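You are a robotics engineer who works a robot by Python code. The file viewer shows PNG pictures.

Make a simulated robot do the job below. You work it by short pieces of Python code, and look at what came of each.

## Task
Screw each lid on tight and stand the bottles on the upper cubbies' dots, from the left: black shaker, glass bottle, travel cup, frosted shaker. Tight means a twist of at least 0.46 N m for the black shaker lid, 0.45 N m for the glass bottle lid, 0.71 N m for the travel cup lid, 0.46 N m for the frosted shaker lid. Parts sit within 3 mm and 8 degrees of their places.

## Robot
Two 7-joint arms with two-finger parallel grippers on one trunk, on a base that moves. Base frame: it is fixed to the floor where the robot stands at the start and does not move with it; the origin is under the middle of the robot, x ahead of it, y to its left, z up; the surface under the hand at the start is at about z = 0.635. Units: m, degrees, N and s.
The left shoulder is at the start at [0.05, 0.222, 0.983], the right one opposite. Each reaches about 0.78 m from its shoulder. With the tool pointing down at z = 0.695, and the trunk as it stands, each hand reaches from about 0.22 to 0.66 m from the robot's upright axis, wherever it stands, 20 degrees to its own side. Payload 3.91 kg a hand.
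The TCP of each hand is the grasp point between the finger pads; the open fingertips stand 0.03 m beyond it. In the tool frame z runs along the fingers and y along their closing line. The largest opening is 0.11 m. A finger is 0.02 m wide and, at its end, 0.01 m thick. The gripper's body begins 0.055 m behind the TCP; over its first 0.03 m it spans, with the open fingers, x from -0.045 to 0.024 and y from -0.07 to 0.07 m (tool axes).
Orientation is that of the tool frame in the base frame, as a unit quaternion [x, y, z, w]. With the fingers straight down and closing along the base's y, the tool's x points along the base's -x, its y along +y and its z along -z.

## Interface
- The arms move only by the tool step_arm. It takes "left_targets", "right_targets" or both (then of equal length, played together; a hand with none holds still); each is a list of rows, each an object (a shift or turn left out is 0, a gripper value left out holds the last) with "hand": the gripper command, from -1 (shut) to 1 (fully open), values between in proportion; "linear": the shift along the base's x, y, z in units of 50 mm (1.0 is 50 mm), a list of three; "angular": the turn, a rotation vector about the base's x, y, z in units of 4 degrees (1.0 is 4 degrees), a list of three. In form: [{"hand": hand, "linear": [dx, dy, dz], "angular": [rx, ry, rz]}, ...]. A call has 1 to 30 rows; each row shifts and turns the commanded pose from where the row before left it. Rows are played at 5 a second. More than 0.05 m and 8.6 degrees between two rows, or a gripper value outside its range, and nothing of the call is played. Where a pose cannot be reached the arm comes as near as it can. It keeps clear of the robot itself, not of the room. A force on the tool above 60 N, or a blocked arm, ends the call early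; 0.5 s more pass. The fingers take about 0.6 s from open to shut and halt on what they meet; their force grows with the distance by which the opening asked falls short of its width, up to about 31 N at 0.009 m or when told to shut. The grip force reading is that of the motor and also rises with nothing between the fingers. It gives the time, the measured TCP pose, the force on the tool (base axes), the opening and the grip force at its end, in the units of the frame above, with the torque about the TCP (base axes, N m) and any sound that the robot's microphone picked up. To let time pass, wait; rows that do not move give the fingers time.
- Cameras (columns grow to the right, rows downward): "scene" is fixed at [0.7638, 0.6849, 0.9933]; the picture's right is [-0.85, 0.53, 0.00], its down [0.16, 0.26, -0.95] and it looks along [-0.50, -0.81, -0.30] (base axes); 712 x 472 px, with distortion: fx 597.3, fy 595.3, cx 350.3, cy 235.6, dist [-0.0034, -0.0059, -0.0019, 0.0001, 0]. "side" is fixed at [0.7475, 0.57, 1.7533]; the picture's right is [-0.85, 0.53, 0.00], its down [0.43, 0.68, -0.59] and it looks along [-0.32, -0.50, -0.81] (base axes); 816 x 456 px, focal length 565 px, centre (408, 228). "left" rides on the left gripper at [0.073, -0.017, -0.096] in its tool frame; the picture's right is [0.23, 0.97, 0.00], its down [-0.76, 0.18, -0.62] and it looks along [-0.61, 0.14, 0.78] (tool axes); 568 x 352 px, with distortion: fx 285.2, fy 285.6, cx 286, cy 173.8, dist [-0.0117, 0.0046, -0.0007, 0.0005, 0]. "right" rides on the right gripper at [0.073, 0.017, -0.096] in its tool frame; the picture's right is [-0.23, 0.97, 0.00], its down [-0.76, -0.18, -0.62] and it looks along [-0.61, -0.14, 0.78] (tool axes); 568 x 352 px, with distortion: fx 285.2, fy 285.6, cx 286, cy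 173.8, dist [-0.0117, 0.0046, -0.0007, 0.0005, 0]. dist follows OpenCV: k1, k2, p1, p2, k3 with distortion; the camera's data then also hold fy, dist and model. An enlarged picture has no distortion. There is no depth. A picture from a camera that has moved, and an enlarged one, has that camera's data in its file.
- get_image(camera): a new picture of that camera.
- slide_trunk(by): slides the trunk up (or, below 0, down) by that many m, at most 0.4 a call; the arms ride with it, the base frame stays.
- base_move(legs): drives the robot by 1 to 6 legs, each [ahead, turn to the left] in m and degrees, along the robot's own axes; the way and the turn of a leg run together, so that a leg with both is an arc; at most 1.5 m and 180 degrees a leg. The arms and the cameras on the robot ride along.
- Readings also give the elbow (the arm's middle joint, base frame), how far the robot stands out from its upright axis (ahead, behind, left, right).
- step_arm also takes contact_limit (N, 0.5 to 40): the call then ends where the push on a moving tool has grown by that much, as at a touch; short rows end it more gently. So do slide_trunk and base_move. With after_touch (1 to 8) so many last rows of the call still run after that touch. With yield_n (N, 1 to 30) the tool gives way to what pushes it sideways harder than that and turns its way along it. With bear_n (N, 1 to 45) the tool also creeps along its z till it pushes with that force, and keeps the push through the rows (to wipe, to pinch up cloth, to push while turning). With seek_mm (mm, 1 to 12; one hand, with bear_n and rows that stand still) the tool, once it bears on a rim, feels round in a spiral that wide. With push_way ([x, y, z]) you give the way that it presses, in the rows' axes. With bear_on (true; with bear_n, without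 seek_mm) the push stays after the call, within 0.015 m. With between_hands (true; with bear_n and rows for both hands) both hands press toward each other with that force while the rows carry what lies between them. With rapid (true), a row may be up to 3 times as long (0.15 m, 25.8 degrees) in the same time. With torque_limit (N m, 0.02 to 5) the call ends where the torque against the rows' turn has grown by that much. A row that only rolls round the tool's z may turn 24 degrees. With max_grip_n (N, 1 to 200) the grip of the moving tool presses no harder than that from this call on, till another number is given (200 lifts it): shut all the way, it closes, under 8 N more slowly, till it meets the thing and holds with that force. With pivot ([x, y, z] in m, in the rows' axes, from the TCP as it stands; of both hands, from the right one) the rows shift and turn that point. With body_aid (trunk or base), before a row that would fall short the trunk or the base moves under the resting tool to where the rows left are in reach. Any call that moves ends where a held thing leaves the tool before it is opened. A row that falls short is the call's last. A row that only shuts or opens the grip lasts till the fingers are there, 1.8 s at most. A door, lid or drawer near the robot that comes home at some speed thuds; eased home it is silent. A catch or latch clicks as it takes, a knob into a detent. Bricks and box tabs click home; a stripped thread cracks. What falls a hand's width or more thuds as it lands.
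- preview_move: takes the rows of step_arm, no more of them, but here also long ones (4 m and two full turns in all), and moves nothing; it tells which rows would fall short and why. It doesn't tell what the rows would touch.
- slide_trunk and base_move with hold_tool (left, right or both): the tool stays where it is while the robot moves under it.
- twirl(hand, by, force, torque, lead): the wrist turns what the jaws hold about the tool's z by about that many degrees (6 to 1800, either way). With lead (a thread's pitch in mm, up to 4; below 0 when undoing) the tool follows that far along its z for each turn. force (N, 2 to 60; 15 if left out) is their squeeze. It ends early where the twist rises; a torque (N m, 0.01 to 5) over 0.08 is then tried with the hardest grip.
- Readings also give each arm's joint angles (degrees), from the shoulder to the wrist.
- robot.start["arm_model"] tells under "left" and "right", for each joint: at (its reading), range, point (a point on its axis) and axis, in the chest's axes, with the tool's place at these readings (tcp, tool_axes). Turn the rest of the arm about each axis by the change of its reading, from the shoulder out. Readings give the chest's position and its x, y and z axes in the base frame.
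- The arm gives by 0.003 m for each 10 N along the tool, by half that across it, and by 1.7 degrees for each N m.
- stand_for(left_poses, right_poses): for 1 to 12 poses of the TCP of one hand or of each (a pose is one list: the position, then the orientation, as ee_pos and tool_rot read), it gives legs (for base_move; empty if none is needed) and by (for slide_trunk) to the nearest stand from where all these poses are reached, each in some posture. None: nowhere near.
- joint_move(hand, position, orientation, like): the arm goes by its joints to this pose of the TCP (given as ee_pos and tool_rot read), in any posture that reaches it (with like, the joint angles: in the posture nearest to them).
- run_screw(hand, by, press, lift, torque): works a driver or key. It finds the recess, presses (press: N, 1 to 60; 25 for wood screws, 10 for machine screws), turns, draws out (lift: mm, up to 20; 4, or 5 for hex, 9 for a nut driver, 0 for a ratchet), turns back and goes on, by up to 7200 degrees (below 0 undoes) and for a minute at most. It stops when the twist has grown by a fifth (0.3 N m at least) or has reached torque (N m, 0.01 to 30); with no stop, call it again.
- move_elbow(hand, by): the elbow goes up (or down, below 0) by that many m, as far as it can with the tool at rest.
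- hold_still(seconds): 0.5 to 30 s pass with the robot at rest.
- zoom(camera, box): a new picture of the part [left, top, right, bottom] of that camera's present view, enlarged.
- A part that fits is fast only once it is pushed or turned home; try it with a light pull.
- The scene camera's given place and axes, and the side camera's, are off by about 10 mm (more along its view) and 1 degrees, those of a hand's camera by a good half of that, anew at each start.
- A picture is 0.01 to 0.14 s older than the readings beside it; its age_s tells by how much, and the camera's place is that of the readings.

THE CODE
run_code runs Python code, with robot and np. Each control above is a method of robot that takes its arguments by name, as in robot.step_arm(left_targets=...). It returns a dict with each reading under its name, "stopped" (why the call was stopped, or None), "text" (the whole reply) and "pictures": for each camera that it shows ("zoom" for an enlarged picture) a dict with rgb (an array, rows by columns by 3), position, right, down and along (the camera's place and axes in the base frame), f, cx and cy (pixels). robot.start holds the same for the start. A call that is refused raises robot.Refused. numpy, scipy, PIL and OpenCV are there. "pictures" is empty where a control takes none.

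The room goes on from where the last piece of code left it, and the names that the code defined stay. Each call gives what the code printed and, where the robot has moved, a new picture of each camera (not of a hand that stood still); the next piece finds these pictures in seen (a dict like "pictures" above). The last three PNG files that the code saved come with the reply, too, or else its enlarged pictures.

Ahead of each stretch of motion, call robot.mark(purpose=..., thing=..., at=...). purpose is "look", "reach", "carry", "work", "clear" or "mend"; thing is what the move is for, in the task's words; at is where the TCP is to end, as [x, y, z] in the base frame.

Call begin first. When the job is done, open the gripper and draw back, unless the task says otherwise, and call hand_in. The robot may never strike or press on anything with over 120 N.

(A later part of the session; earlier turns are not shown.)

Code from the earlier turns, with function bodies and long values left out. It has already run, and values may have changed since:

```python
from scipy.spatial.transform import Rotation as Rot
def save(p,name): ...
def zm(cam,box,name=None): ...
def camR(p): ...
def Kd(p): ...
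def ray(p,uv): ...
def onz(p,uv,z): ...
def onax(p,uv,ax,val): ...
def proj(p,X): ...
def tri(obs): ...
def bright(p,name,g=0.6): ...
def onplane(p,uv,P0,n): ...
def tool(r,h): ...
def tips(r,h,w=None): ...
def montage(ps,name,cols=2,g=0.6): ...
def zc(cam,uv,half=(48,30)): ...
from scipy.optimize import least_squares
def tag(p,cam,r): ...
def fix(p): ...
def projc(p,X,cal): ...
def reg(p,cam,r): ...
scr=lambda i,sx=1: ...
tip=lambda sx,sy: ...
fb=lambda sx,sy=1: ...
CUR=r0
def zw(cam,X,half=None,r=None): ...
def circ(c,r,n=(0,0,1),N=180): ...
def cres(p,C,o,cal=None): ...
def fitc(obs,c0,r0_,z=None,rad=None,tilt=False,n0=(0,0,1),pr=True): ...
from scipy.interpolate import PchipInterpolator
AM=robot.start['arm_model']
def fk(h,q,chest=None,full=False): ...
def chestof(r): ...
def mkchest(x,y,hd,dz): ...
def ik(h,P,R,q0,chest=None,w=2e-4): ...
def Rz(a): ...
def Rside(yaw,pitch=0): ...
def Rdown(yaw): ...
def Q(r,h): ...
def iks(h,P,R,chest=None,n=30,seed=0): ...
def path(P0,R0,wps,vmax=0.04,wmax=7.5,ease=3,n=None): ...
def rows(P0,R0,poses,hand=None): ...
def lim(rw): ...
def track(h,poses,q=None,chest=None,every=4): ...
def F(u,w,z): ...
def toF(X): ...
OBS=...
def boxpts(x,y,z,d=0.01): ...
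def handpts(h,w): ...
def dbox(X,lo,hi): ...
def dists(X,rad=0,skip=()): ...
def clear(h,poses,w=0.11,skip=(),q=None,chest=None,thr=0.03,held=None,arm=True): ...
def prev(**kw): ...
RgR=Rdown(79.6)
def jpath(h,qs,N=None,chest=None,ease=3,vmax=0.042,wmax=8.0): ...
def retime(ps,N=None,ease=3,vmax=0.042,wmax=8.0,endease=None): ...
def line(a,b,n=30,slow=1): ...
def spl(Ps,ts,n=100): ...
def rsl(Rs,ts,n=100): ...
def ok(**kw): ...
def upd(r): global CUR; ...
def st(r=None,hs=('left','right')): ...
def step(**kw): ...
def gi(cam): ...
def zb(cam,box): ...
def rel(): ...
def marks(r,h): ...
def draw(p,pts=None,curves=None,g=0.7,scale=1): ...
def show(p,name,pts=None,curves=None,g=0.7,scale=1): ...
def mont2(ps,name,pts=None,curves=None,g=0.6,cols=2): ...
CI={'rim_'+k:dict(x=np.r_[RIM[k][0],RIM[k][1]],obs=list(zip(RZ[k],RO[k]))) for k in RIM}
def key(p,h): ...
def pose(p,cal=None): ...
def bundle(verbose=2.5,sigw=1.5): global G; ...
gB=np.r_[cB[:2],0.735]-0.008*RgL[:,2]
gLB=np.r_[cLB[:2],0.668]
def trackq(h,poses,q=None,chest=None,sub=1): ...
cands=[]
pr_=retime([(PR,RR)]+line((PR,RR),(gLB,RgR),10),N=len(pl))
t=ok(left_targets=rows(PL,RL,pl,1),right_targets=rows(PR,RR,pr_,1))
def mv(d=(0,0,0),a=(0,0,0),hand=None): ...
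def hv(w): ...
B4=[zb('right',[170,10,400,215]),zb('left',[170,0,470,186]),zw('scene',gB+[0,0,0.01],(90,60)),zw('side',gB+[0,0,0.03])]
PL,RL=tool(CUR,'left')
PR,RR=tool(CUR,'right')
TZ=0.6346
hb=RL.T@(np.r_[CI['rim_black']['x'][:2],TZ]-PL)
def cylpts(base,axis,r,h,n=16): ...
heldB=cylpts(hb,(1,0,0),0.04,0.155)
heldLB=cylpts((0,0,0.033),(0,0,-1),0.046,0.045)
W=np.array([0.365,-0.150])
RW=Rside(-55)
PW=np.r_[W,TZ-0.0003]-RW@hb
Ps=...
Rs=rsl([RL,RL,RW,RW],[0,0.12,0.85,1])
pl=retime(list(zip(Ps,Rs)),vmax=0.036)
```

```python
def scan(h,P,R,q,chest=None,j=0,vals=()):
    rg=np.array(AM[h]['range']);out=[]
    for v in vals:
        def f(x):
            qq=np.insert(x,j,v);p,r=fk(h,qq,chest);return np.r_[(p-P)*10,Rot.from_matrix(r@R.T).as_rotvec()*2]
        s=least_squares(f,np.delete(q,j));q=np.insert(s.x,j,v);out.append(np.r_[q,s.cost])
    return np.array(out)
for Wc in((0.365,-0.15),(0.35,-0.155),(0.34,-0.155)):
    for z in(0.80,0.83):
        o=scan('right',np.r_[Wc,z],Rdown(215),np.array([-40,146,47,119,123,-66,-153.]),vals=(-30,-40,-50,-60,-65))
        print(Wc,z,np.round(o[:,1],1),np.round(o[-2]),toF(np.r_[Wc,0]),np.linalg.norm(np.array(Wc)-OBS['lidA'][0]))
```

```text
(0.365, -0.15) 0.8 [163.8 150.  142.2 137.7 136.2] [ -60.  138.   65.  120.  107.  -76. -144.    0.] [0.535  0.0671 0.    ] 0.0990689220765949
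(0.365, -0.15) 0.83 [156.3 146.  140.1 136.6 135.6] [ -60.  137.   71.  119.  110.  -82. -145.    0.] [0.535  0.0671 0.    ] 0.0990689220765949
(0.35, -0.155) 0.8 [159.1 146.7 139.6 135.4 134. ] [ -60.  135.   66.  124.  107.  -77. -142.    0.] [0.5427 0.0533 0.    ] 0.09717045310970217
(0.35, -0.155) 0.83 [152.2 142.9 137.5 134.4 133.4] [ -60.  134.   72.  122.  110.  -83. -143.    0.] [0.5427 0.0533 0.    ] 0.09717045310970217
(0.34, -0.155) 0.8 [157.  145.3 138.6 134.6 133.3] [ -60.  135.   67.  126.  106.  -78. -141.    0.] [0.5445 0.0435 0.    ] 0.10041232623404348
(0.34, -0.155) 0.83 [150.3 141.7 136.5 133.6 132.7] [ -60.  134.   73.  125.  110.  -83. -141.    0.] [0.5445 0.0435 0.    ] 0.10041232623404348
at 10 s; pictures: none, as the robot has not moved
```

```python
from scipy.spatial import cKDTree
def cloud(h,pose_,w,held=None):
    X=np.vstack(list(handpts(h,w).values())+([held] if held is not None else []));return pose_[0]+X@pose_[1].T
def mutual(pl,pr_,wl,wr,hl=None,hr=None):
    d=[cKDTree(cloud('left',a,wl,hl)).query(cloud('right',b,wr,hr))[0].min() for a,b in zip(pl,pr_)];print('mutual',np.round(d,3))
def pad(ps,n): return ps+[ps[-1]]*(n-len(ps))
W=np.array([0.368,-0.145]);PW=np.r_[W,TZ-0.0003]-RW@hb
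Ps=spl([PL,PL+[0.002,0,0.08],(0.515,0.18,0.895),(0.47,0.05,0.90),(0.39,-0.09,0.83),PW+[0,0.002,0.035],PW],[0,0.12,0.27,0.49,0.76,0.9,1])
Rs=rsl([RL,RL,RW,RW],[0,0.12,0.85,1])
ps=[(p,r,1.8 if i>92 else 1) for i,(p,r) in enumerate(zip(Ps,Rs))]
pl=retime(ps,vmax=0.036);print(lim(rows(PL,RL,pl)))
clear('left',pl,w=0.081,held=heldB,skip=('black','lidB'))
HZ=0.155 # shaker height
RH=Rdown(222);PH=np.r_[W,TZ+HZ+0.033+0.007]
N=len(pl)+6
ts=np.arange(1,N+1)/N
Pr=PchipInterpolator([0,0.12,0.35,0.68,0.9,1],np.array([PR,PR+[0,0.002,0.04],(0.47,-0.305,0.80),(0.405,-0.275,0.858),PH+[0.003,-0.02,0.015],PH]))(ts)
yw=PchipInterpolator([0,0.12,0.3,0.9,1],[79.6,79.6,95,217,222])(ts)
pr_=[(p,Rdown(y)) for p,y in zip(Pr,yw)];print(lim(rows(PR,RR,pr_)));track('right',pr_)
clear('right',pr_,w=0.091,held=heldLB,skip=('black','lidB'))
pl=pad(pl,N);mutual(pl,pr_,0.081,0.091,heldB,heldLB)
print(ok(left_targets=rows(PL,RL,pl),right_targets=rows(PR,RR,pr_)))
```

```text
(20, np.float64(0.0358), np.float64(1.98))
left clear: [('held', 'top', 0.0, 19), ('held', 'glass', 0.015, 7), ('held', 'lidA', 0.019, 19)]
(26, np.float64(0.0256), np.float64(9.98))
0 [ 0.502 -0.321  0.68 ] [-65. 142.  32.  82. 121. -55. -57.] el [ 0.27 -0.4   1.03] 
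4 [ 0.497 -0.317  0.738] [-57. 140.  32.  85. 122. -61. -59.] el [ 0.26 -0.41  1.06] 
8 [ 0.471 -0.305  0.799] [-47. 136.  35.  93. 120. -69. -73.] el [ 0.22 -0.42  1.08] 
12 [ 0.441 -0.295  0.836] [-41. 131.  39. 100. 118. -76. -99.] el [ 0.2  -0.44  1.09] 
16 [ 0.41  -0.279  0.857] [ -39.  127.   45.  107.  117.  -81. -132.] el [ 0.18 -0.45  1.08] 
20 [ 0.382 -0.212  0.853] [ -42.  132.   52.  115.  118.  -78. -152.] el [ 0.2  -0.43  1.09] 
24 [ 0.369 -0.151  0.836] [ -47.  141.   57.  118.  118.  -73. -156.] el [ 0.23 -0.4   1.1 ] 
25 [ 0.368 -0.145  0.83 ] [ -48.  142.   57.  118.  117.  -72. -156.] el [ 0.24 -0.39  1.1 ] 
right clear: [('held', 'top', 0.012, 0), ('finger', 'top', 0.015, 0), ('cam', 'frost', 0.024, 0), ('held', 'div', 0.027, 0), ('finger', 'div', 0.03, 0)]
mutual [0.438 0.437 0.436 0.432 0.418 0.394 0.356 0.318 0.28  0.244 0.21  0.179 0.152 0.124 0.096 0.07  0.05  0.042 0.038 0.034 0.03  0.027 0.025 0.02  0.014 0.011]
every row is in reach
at 10 s; pictures: scene, side
```

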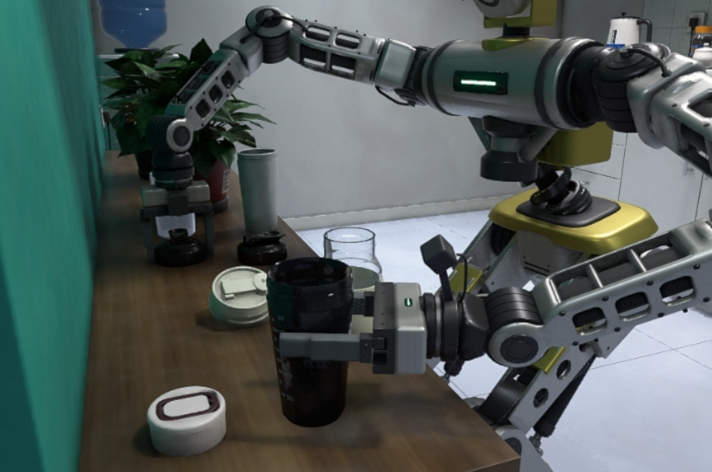

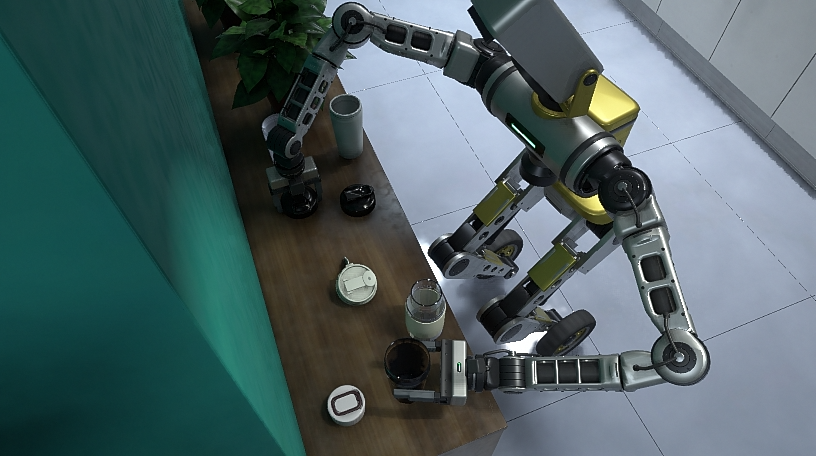

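```python
yw=PchipInterpolator([0,0.08,0.2,0.88,1],[79.6,80,92,212,222])(ts)
pr_=[(p,Rdown(y)) for p,y in zip(Pr,yw)];print(lim(rows(PR,RR,pr_)))
clear('right',pr_,w=0.091,held=heldLB,skip=('black','lidB'));mutual(pl,pr_,0.081,0.091,heldB,heldLB)
t=ok(left_targets=rows(PL,RL,pl),right_targets=rows(PR,RR,pr_));print(t)
if t.startswith('every') and lim(rows(PR,RR,pr_))[2]<8.5:
    robot.mark(purpose='carry',thing='black shaker and black shaker lid',at=PH.tolist())
    r=step(left_targets=rows(PL,RL,pl),right_targets=rows(PR,RR,pr_));print(PW,PH)
    OBS.pop('lidB');OBS['black'][0]=W.copy()
    def predL(hb,H,r):
        P,R=tool(CUR,'left');return P+R@(hb+[H,0,0]),r,R[:,0]
    PL,RL=tool(CUR,'left');PR,RR=tool(CUR,'right')
    rimP=predL(hb,HZ,0.041);lidP=(PR+RR@[0,0,0.033],0.046,-RR[:,2]);print(rimP,lidP)
    B5=[zw('scene',rimP[0]),zw('side',rimP[0]),zb('left',[170,0,470,186]),zb('right',[170,10,400,215])]
    mont2(B5,'m2.png',None,[circ(*rimP),circ(*lidP)])
```

```text
(26, np.float64(0.0256), np.float64(8.02))
right clear: [('held', 'top', 0.012, 0), ('finger', 'top', 0.015, 0), ('cam', 'frost', 0.024, 0), ('held', 'div', 0.027, 0), ('finger', 'div', 0.03, 0)]
mutual [0.438 0.437 0.437 0.434 0.419 0.392 0.353 0.315 0.278 0.243 0.211 0.178 0.149 0.121 0.094 0.067 0.049 0.041 0.038 0.034 0.03  0.027 0.025 0.02  0.014 0.011]
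every row is in reach
t 16.1 stopped None base [0.0027, -0.0023, -0.0] chest [-0.001, 0.0002, 0.9426]
left [ 0.363  -0.1384  0.7351] z [ 0.571 -0.821  0.004] x [-0.003  0.003  1.   ] w 0.0808 g 30.6 F [1.3, 0.0, 2.4] T [-0.06, 0.03, 0.02] q [71.4, 14.1, -116.5, 113.1, -44.6, -56.0, -66.2] el [0.3247, 0.2778, 0.8392]
right [ 0.3675 -0.1447  0.8295] z [ 0.002  0.001 -1.   ] x [0.744 0.668 0.002] w 0.0912 g 30.6 F [-0.6, 1.1, -0.4] T [0.0, -0.01, -0.01] q [-47.3, 142.5, 56.2, 118.0, 117.7, -71.7, -156.0] el [0.2393, -0.3889, 1.1014]
  * left joints allow a turn about the tool's z of [140.0, -260.0]
  * right joints allow a turn about the tool's z of [330.0, -20.0]
[ 0.3634 -0.1385  0.7346] [ 0.368  -0.145   0.8296]
(array([ 0.3674, -0.1448,  0.7898]), 0.041, array([-0.0031,  0.0032,  1.    ])) (array([ 0.3676, -0.1447,  0.7965]), 0.046, array([-0.0019, -0.0007,  1.    ]))
m2.png tile 816 475
at 16 s; pictures: scene, right, left, side, m2.png
```

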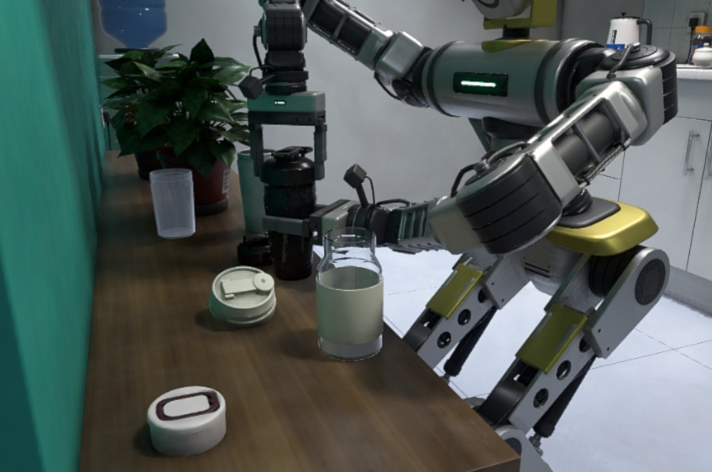

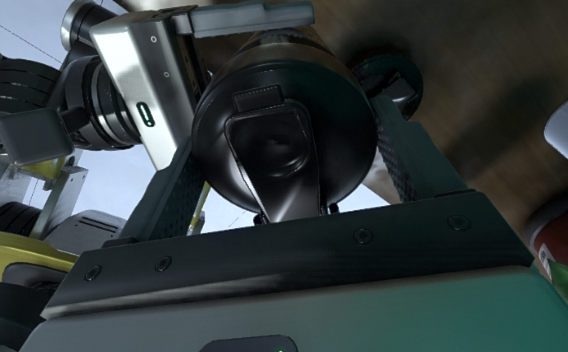

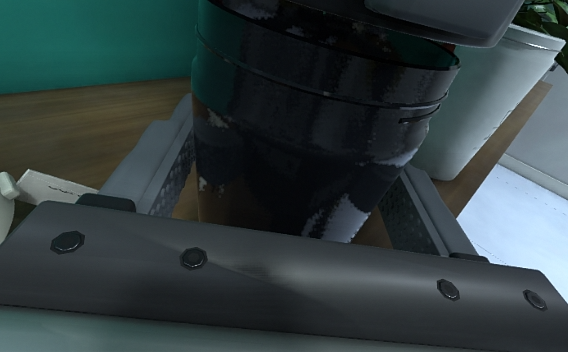

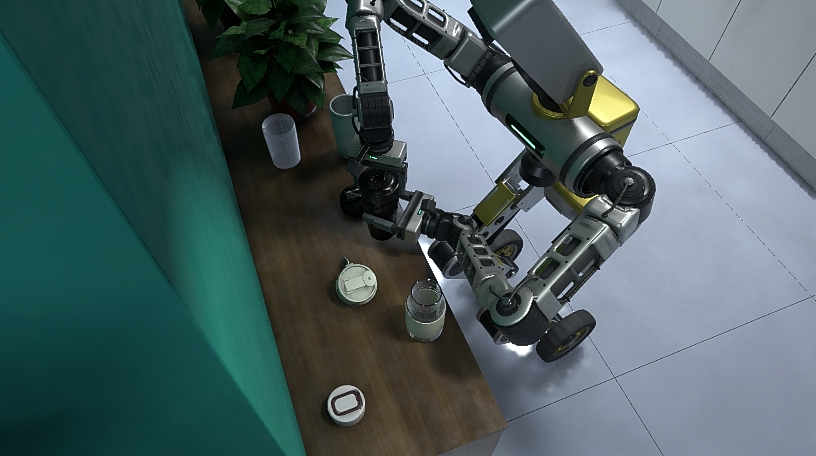

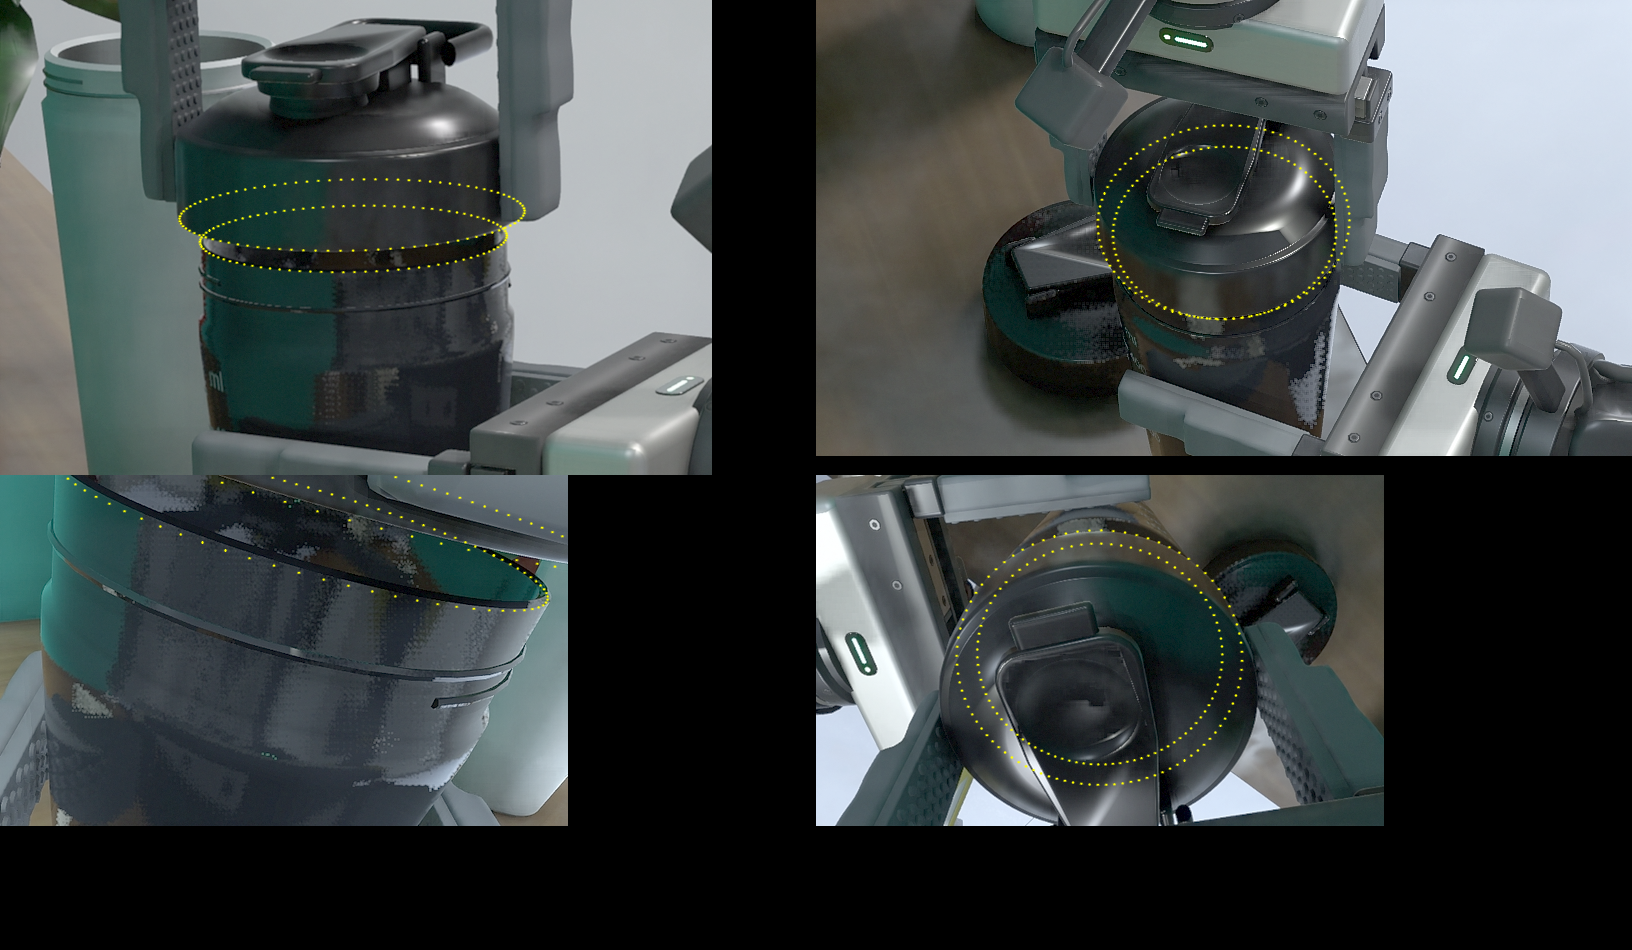

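```python
robot.mark(purpose='carry',thing='black shaker lid',at=(PR-[0,0,0.015]).tolist())
r=step(right_targets=[mv((0,0,-0.004))]+[mv((0,0,-0.0025))]*9,contact_limit=5)
PR,RR=tool(CUR,'right');print('lid bottom below rim',rimP[0][2]-(PR[2]-0.033))
p=zw('scene',rimP[0]);show(p,'m1.png',g=0.55)
```

```text
t 17.5 stopped stopped in row 5 (right hand): the force on the tool changed by as much as was asked; the commanded pose now lies on the row's line, as far along as the tool got base [0.0027, -0.0023, -0.0] chest [-0.001, 0.0002, 0.9425]
left [ 0.3628 -0.1381  0.7352] z [ 0.571 -0.821  0.006] x [-0.004  0.004  1.   ] w 0.0808 g 31.0 F [-0.4, -0.4, 0.9] T [-0.08, 0.01, 0.0] q [71.4, 14.2, -116.5, 113.2, -44.6, -56.0, -66.3] el [0.3241, 0.2801, 0.8378]
right [ 0.369  -0.1451  0.8227] z [ 0.004  0.001 -1.   ] x [0.744 0.668 0.004] w 0.0912 g 30.2 F [-0.4, -0.2, -0.2] T [0.0, 0.02, 0.01] q [-48.0, 142.6, 55.6, 118.3, 116.8, -70.7, -155.6] el [0.2421, -0.3882, 1.0991]
  * right joints allow a turn about the tool's z of [330.0, -20.0]
  * stopped in row 5 (right hand) the force on the tool changed by as much as was asked; the commanded pose now lies on the row's line, as far along as the tool got
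lid bottom below rim 0.00013751546923346236
at 18 s; pictures: scene, right, left, side, m1.png
```

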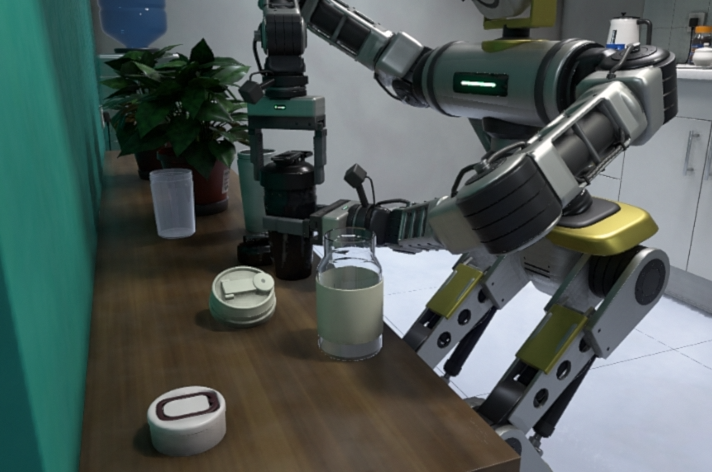

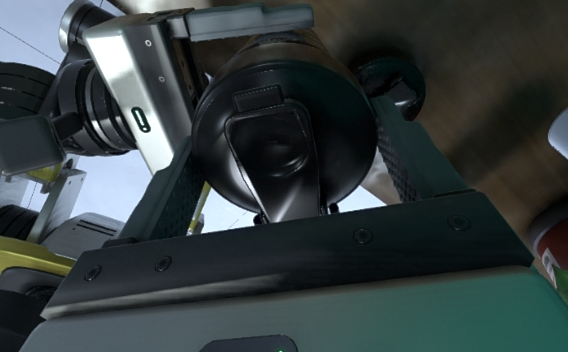

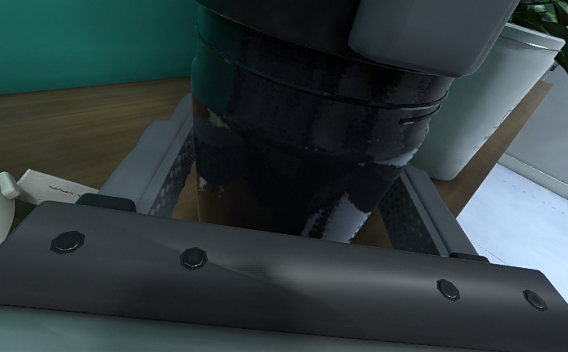

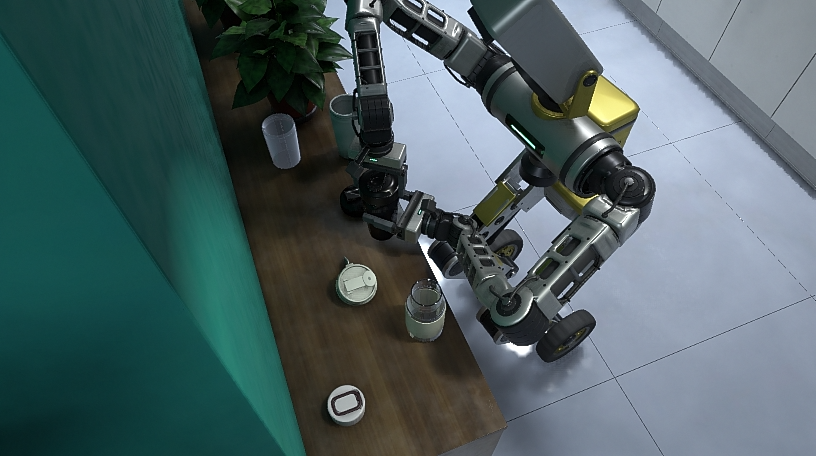

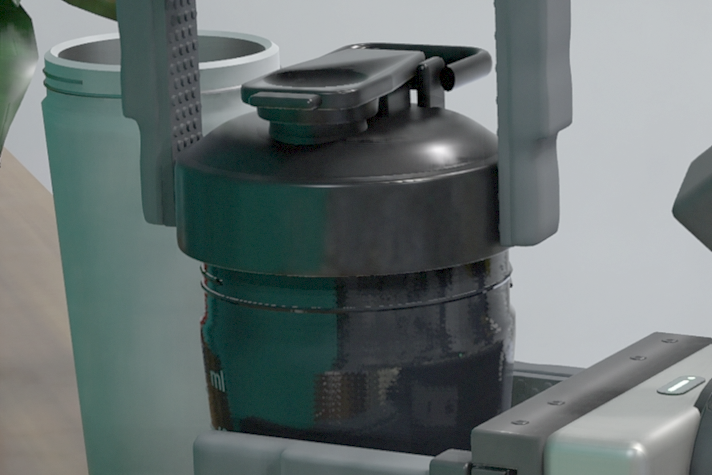

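```python
rimP=predL(hb,HZ,0.041);lidP=(PR+RR@[0,0,0.033],0.046,-RR[:,2]);print(rimP,lidP)
B6=[zw('scene',rimP[0]),zw('side',rimP[0]),zb('left',[170,0,330,100]),zb('left',[340,20,500,120])]
mont2(B6,'m1.png',g=0.5)
mont2(B5,'m2.png',g=0.5)
```

```text
(array([ 0.3671, -0.1444,  0.7899]), 0.041, array([-0.0044,  0.0039,  1.    ])) (array([ 0.3691, -0.1451,  0.7897]), 0.046, array([-0.0037, -0.0014,  1.    ]))
m1.png tile 816 475
m2.png tile 816 475
at 18 s; pictures: m1.png, m2.png
```

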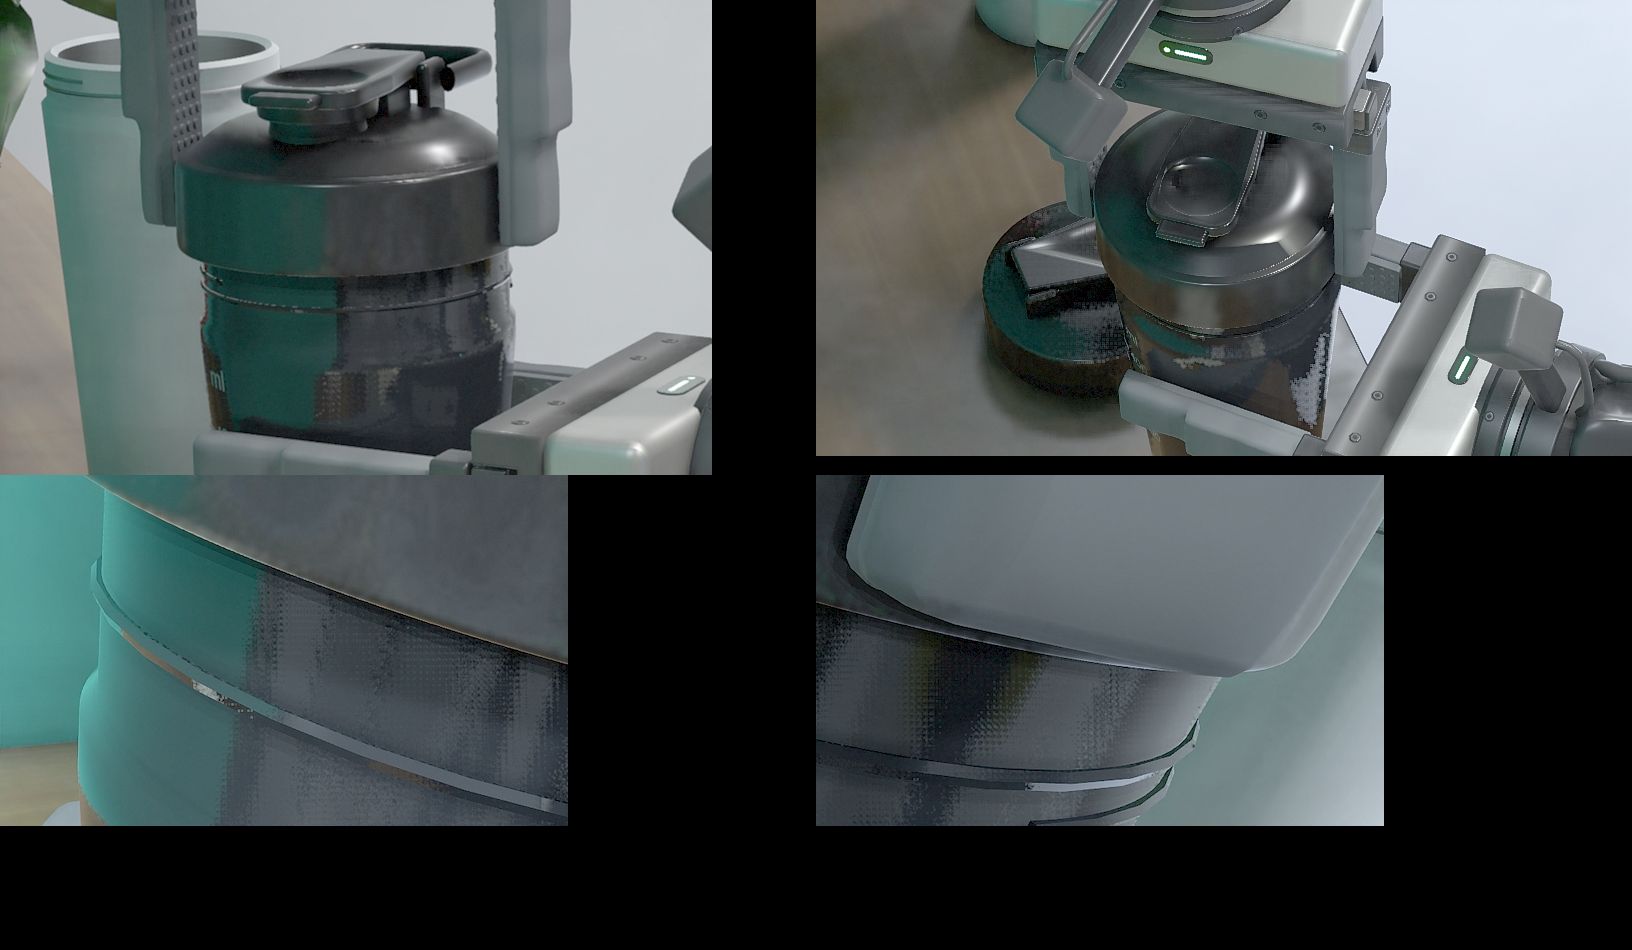

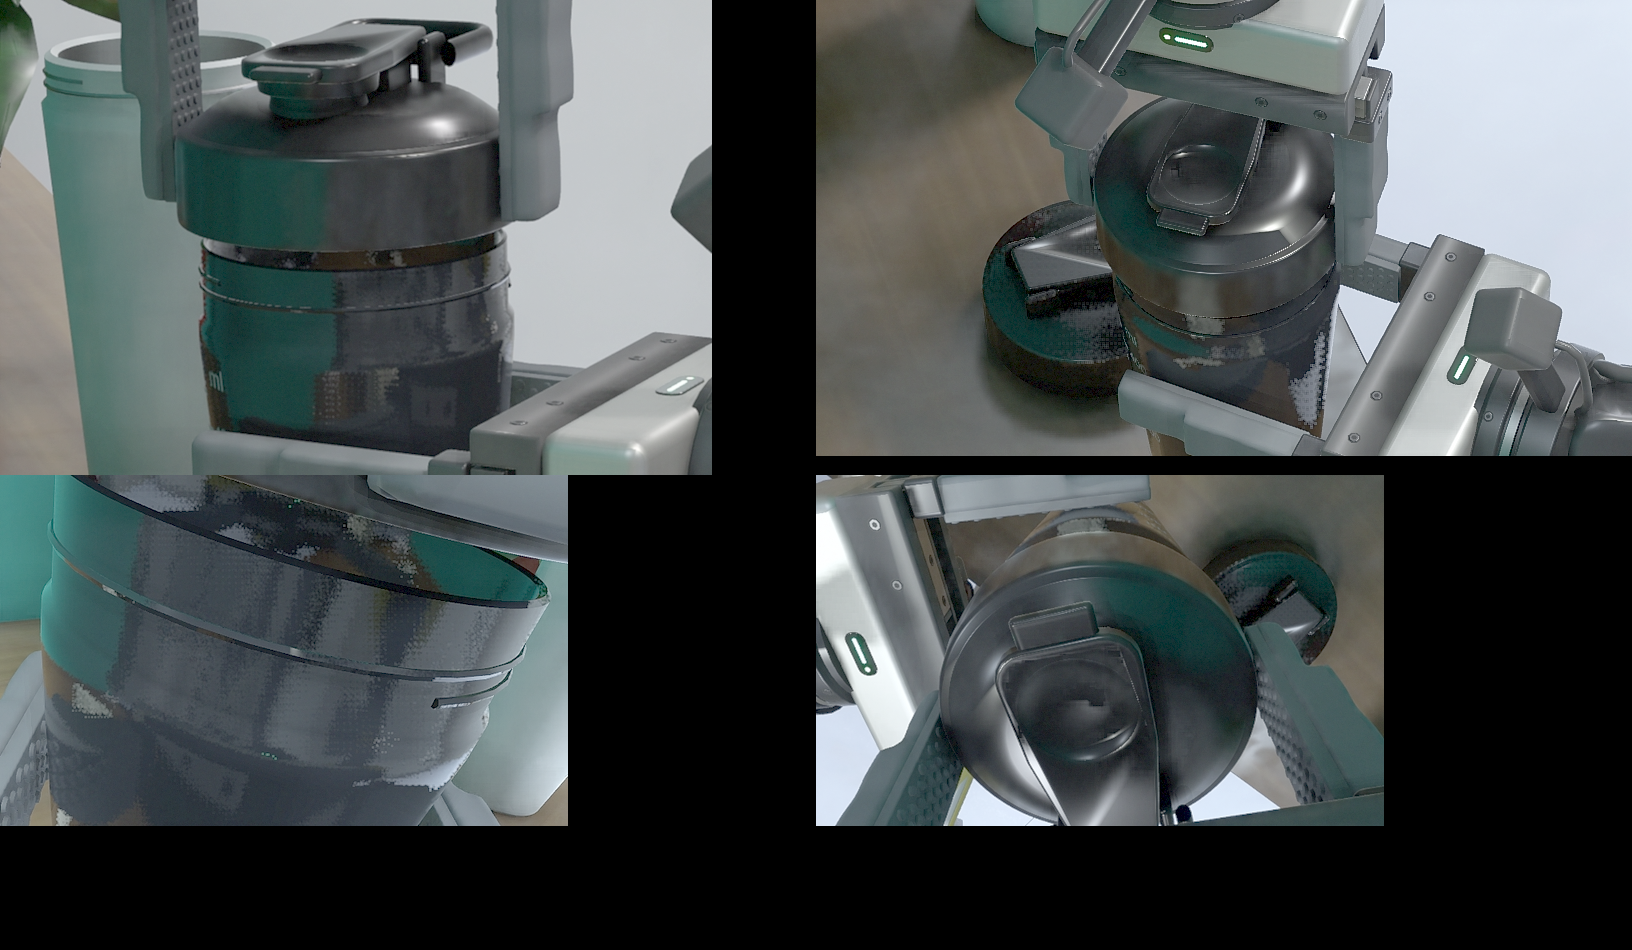

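```python
print('rim',end=' ');a=fitc([(B5[0],dict(L=201,R=507,B=271)),(B5[2],dict(R=550,p=[(150,50),(300,103),(450,131)]))],rimP[0],0.041,rad=0.041)
print('lid',end=' ');b=fitc([(B6[0],dict(L=177,B=276)),(B6[1],dict(B=330)),(B6[2],dict(p=[(100,12),(300,108),(560,188)])),(B6[3],dict(p=[(2,130),(200,176),(380,198)]))],lidP[0],0.046,rad=0.046)
```

```text
rim c [ 0.3669 -0.145   0.7894] dia 0.0820 n  res [ 0.   0.6  1.7 -0.5 -0.6 -2.5  2.3]
lid c [ 0.368 -0.146  0.79 ] dia 0.0920 n  res [-0.2 -1.5 -2.4  1.8 -2.   1.5  0.1 -0.9  0.3]
at 18 s; pictures: none, as the robot has not moved
```

```python
robot.mark(purpose='carry',thing='black shaker lid',at=(PR+[-0.0013,0.001,-0.008]).tolist())
r=step(right_targets=[mv((-0.0013,0.001,0.0))]+[mv((0,0,-0.002))]*8,contact_limit=5)
PR,RR=tool(CUR,'right');print('lid bottom below rim',rimP[0][2]-(PR[2]-0.033))
p=zw('scene',rimP[0]);show(p,'m1.png',g=0.55)
```

```text
t 19.6 stopped None base [0.0027, -0.0023, -0.0] chest [-0.0009, 0.0002, 0.9426]
left [ 0.3626 -0.1381  0.7352] z [ 0.573 -0.819  0.002] x [-0.003  0.     1.   ] w 0.0808 g 30.8 F [-1.0, 0.9, 0.1] T [-0.13, 0.01, -0.03] q [71.5, 14.1, -116.6, 113.3, -44.4, -56.0, -66.4] el [0.3257, 0.2782, 0.8421]
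right [ 0.3679 -0.1438  0.8062] z [ 0.004  0.001 -1.   ] x [0.745 0.667 0.004] w 0.0912 g 30.4 F [-0.3, 0.0, 0.2] T [0.02, -0.02, 0.05] q [-49.5, 143.0, 54.3, 119.3, 114.6, -68.4, -154.3] el [0.2443, -0.3875, 1.0943]
  * right joints allow a turn about the tool's z of [330.0, -20.0]
lid bottom below rim 0.016747123853729118
at 20 s; pictures: scene, right, left, side, m1.png
```

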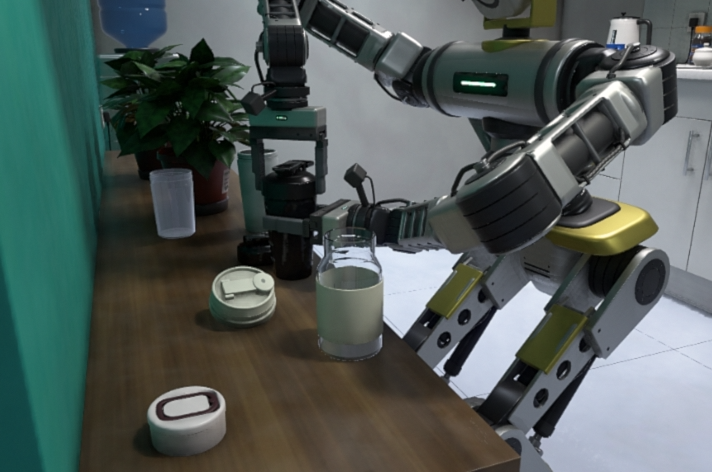

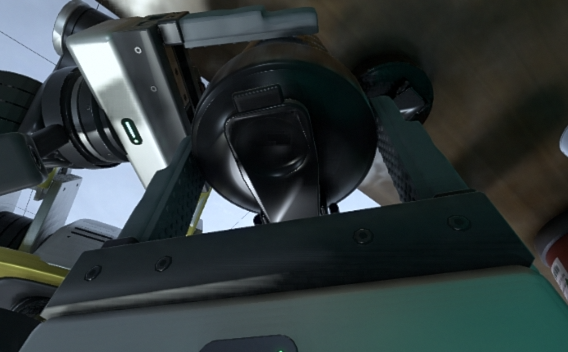

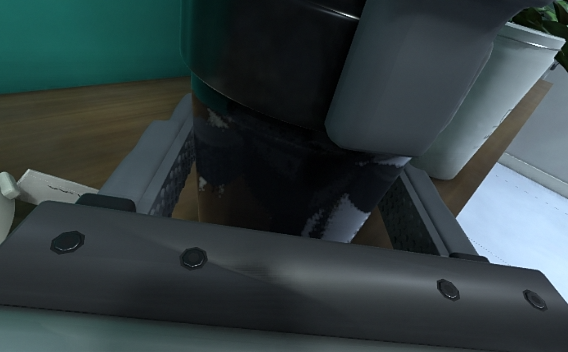

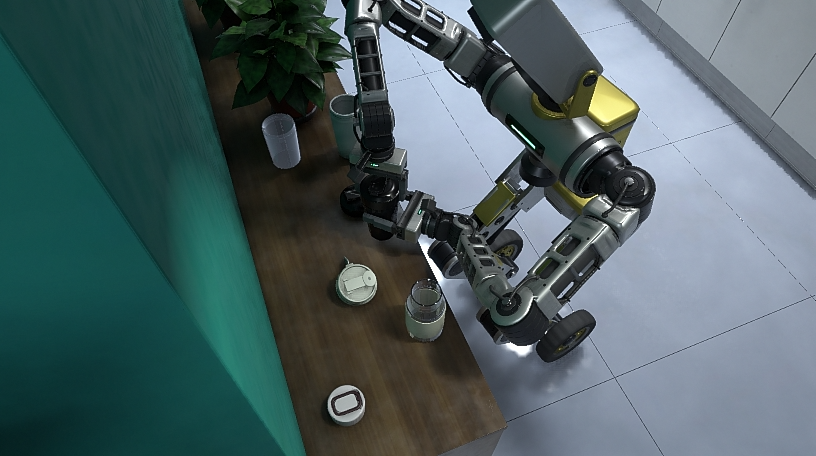

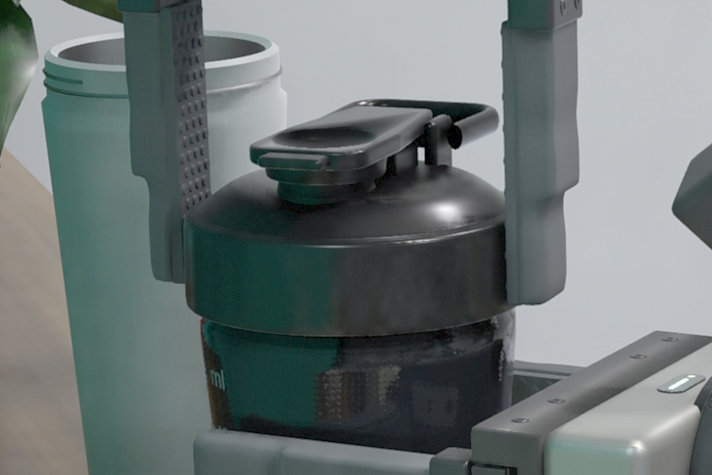

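```python
def yawof(h,r=None):
    R=tool(r or CUR,h)[1];return np.degrees(np.arctan2(-R[1,0],-R[0,0]))
y0=yawof('right');z0=PR[2]
robot.mark(purpose='work',thing='black shaker lid',at=(PR-[0,0,0.005]).tolist())
r=step(right_targets=[mv()]*3+[mv(a=(0,0,-4)),mv(a=(0,0,-7))]+[mv(a=(0,0,-9))]*25,bear_n=6,torque_limit=0.25,max_grip_n=11)
PR,RR=tool(CUR,'right');print('turned',(y0-yawof('right'))%360,'dz',PR[2]-z0);print(r['text'][:500])
p=zw('scene',rimP[0]);show(p,'m1.png',g=0.55)
```

```text
t 26.1 stopped None base [0.0027, -0.0023, -0.0] chest [-0.0012, 0.0002, 0.9426]
left [ 0.3643 -0.136   0.7341] z [ 0.57  -0.822  0.004] x [0.001 0.006 1.   ] w 0.0808 g 30.6 F [1.7, 0.9, -2.1] T [-0.12, 0.14, -0.14] q [71.4, 14.3, -116.5, 113.2, -44.7, -55.7, -65.9] el [0.3243, 0.2771, 0.8374]
right [ 0.3686 -0.1431  0.802 ] z [ 0.  0. -1.] x [-0.971  0.238  0.   ] w 0.0916 g 12.6 F [-0.9, -1.2, 6.6] T [0.15, -0.02, 0.08] q [-43.9, 147.6, 46.8, 119.1, 119.5, -62.3, 78.1] el [0.2442, -0.3713, 1.1159]
  * right joints allow a turn about the tool's z of [90.0, -250.0]
turned 235.61765951363037 dz -0.0041999999999999815
time: 26.1
left_ee_pos: [0.3643, -0.136, 0.7341]
left_tool_rot: [0.626, -0.326, 0.627, 0.33]
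left_force: [1.7, 0.9, -2.1]
left_wrist_torque: [-0.12, 0.14, -0.14]
left_gripper_width: 0.0808
left_grasp_force: 30.6
left_joint angles: [71.4, 14.3, -116.5, 113.2, -44.7, -55.7, -65.9]
left_elbow: [0.3243, 0.2771, 0.8374]
right_ee_pos: [0.3686, -0.1431, 0.802]
right_tool_rot: [0.12, 0.993, 0.0, 0.0]
right_force: [-0.9, -1.2, 6.6]
right_wrist_torque: [0.15, -0.02, 0.08]
right_gripper_width: 0.0916
right
at 26 s; pictures: scene, right, left, side, m1.png
```

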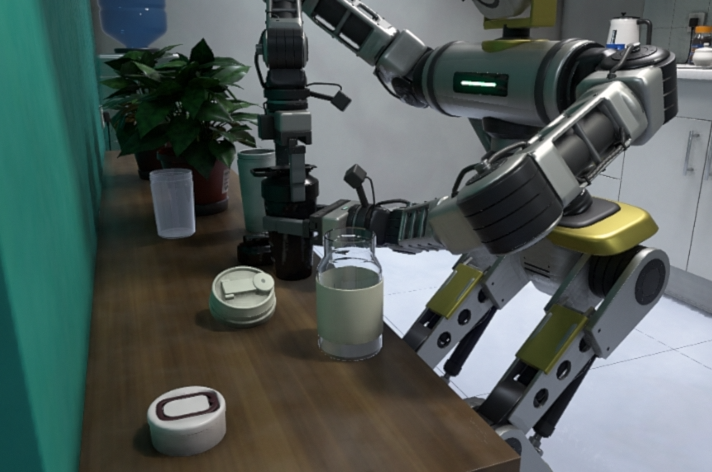

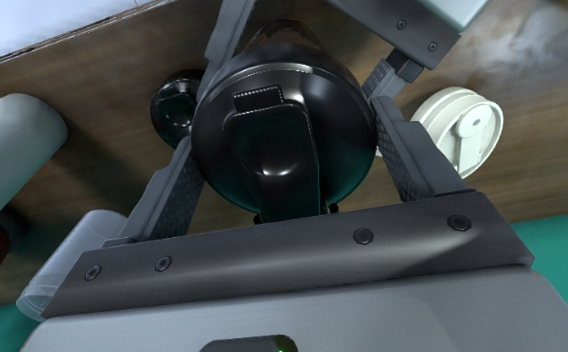

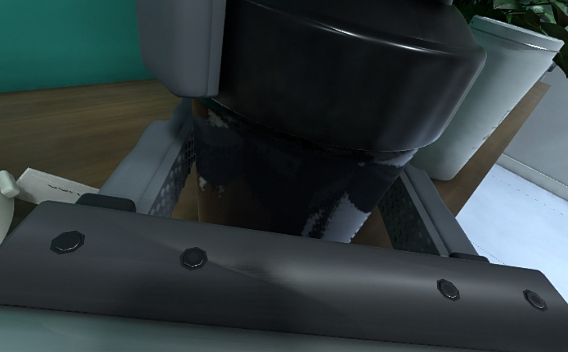

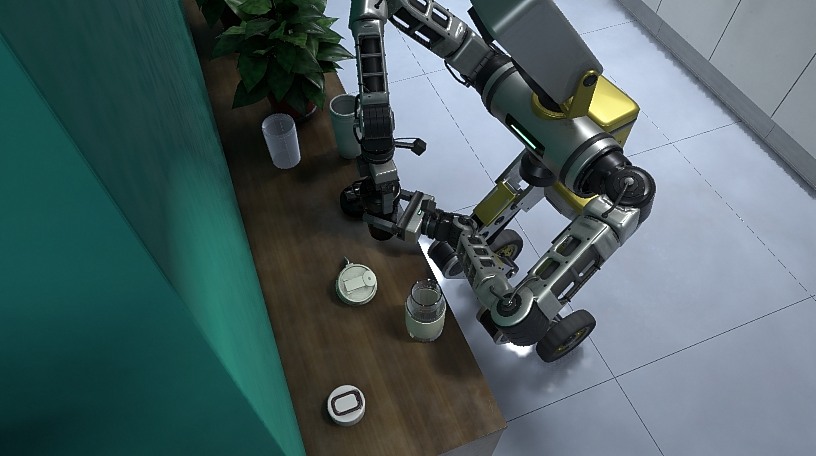

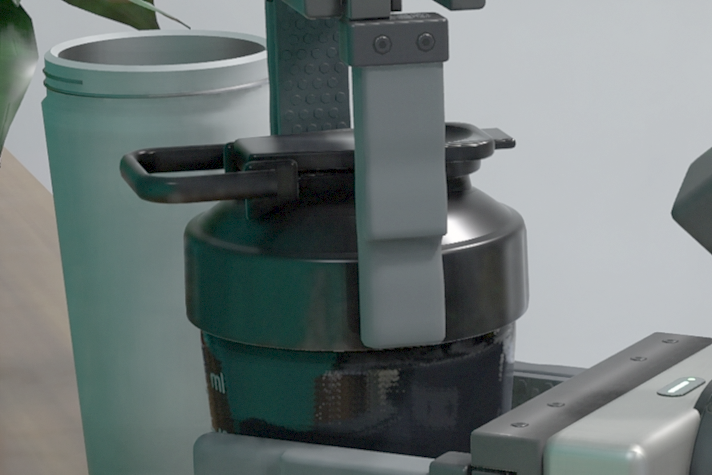

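```python
y1=yawof('right');z1=PR[2]
r=step(right_targets=[mv(a=(0,0,-5))]*17,bear_n=6,torque_limit=0.25)
PR,RR=tool(CUR,'right');print('turned',(y1-yawof('right'))%360,'dz',PR[2]-z1)
p=zw('scene',rimP[0]);show(p,'m1.png',g=0.55)
```

```text
t 29.9 stopped None base [0.0027, -0.0023, -0.0] chest [-0.0011, 0.0003, 0.9426]
left [ 0.364  -0.1364  0.7342] z [ 0.57  -0.822  0.004] x [-0.004  0.002  1.   ] w 0.0808 g 30.8 F [0.0, 0.1, -1.6] T [-0.05, 0.14, -0.1] q [71.5, 14.2, -116.5, 113.2, -44.5, -55.7, -66.2] el [0.3216, 0.2804, 0.8409]
right [ 0.3668 -0.1435  0.8037] z [ 0.007  0.004 -1.   ] x [0.152 0.988 0.005] w 0.0916 g 12.5 F [0.2, 0.1, 4.8] T [0.06, -0.03, 0.1] q [-43.3, 147.7, 46.0, 119.4, 119.6, -61.4, 162.9] el [0.2353, -0.3683, 1.1201]
  * right joints allow a turn about the tool's z of [0.0, -340.0]
turned 84.9781049436502 dz 0.0016999999999999238
at 30 s; pictures: scene, right, left, side, m1.png
```

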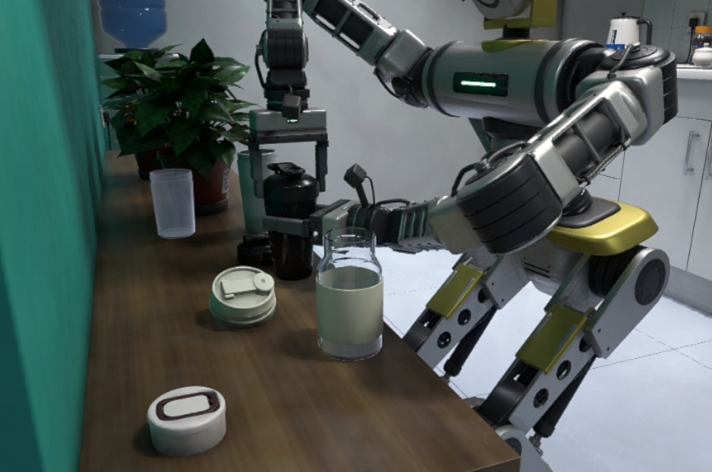

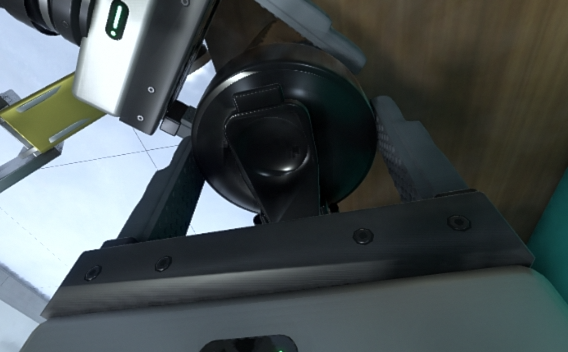

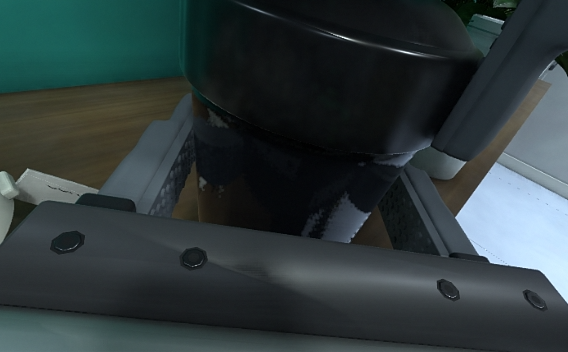

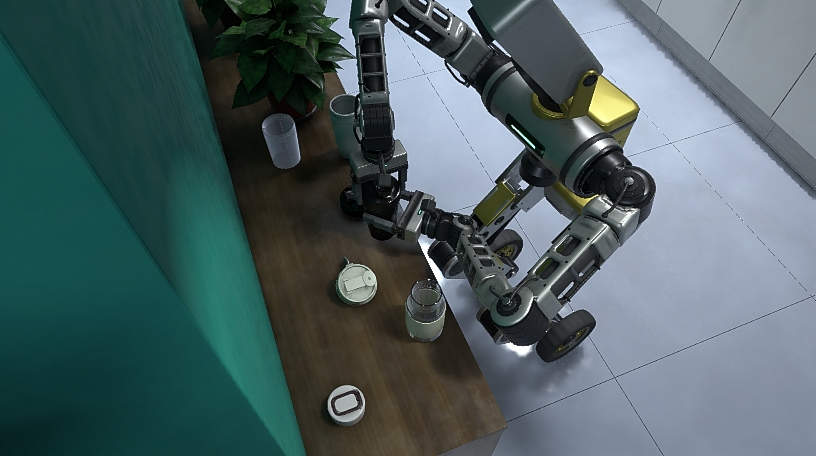

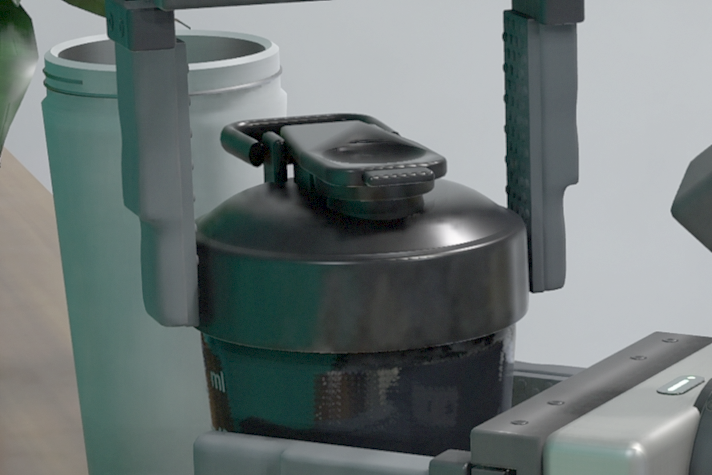

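```python
robot.mark(purpose='work',thing='black shaker lid',at=PR.tolist())
rw=[mv(hand=hv(0.107)),mv((0,0,0.012),(0,0,3)),mv((0,0,0.025),(0,0,7)),mv((0,0,0.016),(0,0,8))]+[mv(a=(0,0,a)) for a in(14,21,23,23,23,23,21,17,12)]+[mv((0,0,-0.014),(0,0,8)),mv((0,0,-0.024),(0,0,6)),mv((0,0,-0.014),(0,0,1)),mv(hand=hv(0.094)),mv(hand=-1)]
print(sum(x['angular'][2]*4 for x in rw));t=ok(right_targets=rw);print(t)
if t.startswith('every'):
    r=step(right_targets=rw)
    p=zw('scene',rimP[0]);show(p,'m1.png',g=0.55)
```

```text
210.0
every row is in reach
t 35.2 stopped None base [0.0027, -0.0023, -0.0] chest [0.0002, -0.0001, 0.9423]
left [ 0.3642 -0.1363  0.7343] z [ 0.573 -0.819  0.007] x [-0.008  0.003  1.   ] w 0.0808 g 30.1 F [0.4, 1.0, 0.1] T [0.01, -0.05, -0.03] q [71.3, 14.1, -116.6, 113.0, -44.8, -56.0, -66.3] el [0.3216, 0.2804, 0.8409]
right [ 0.3668 -0.1448  0.8018] z [-0.001 -0.004 -1.   ] x [ 0.357 -0.934  0.004] w 0.0906 g 9.3 F [-0.1, -1.4, 0.3] T [0.04, 0.11, 0.0] q [-57.9, 139.9, 63.2, 119.2, 109.2, -74.9, -40.2] el [0.256, -0.3999, 1.0616]
  * left_mean force [0.27, 0.15, -0.33]
  * right_mean force [-0.09, -0.01, 0.11]
  * right joints allow a turn about the tool's z of [210.0, -130.0]
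at 35 s; pictures: scene, right, left, side, m1.png
```

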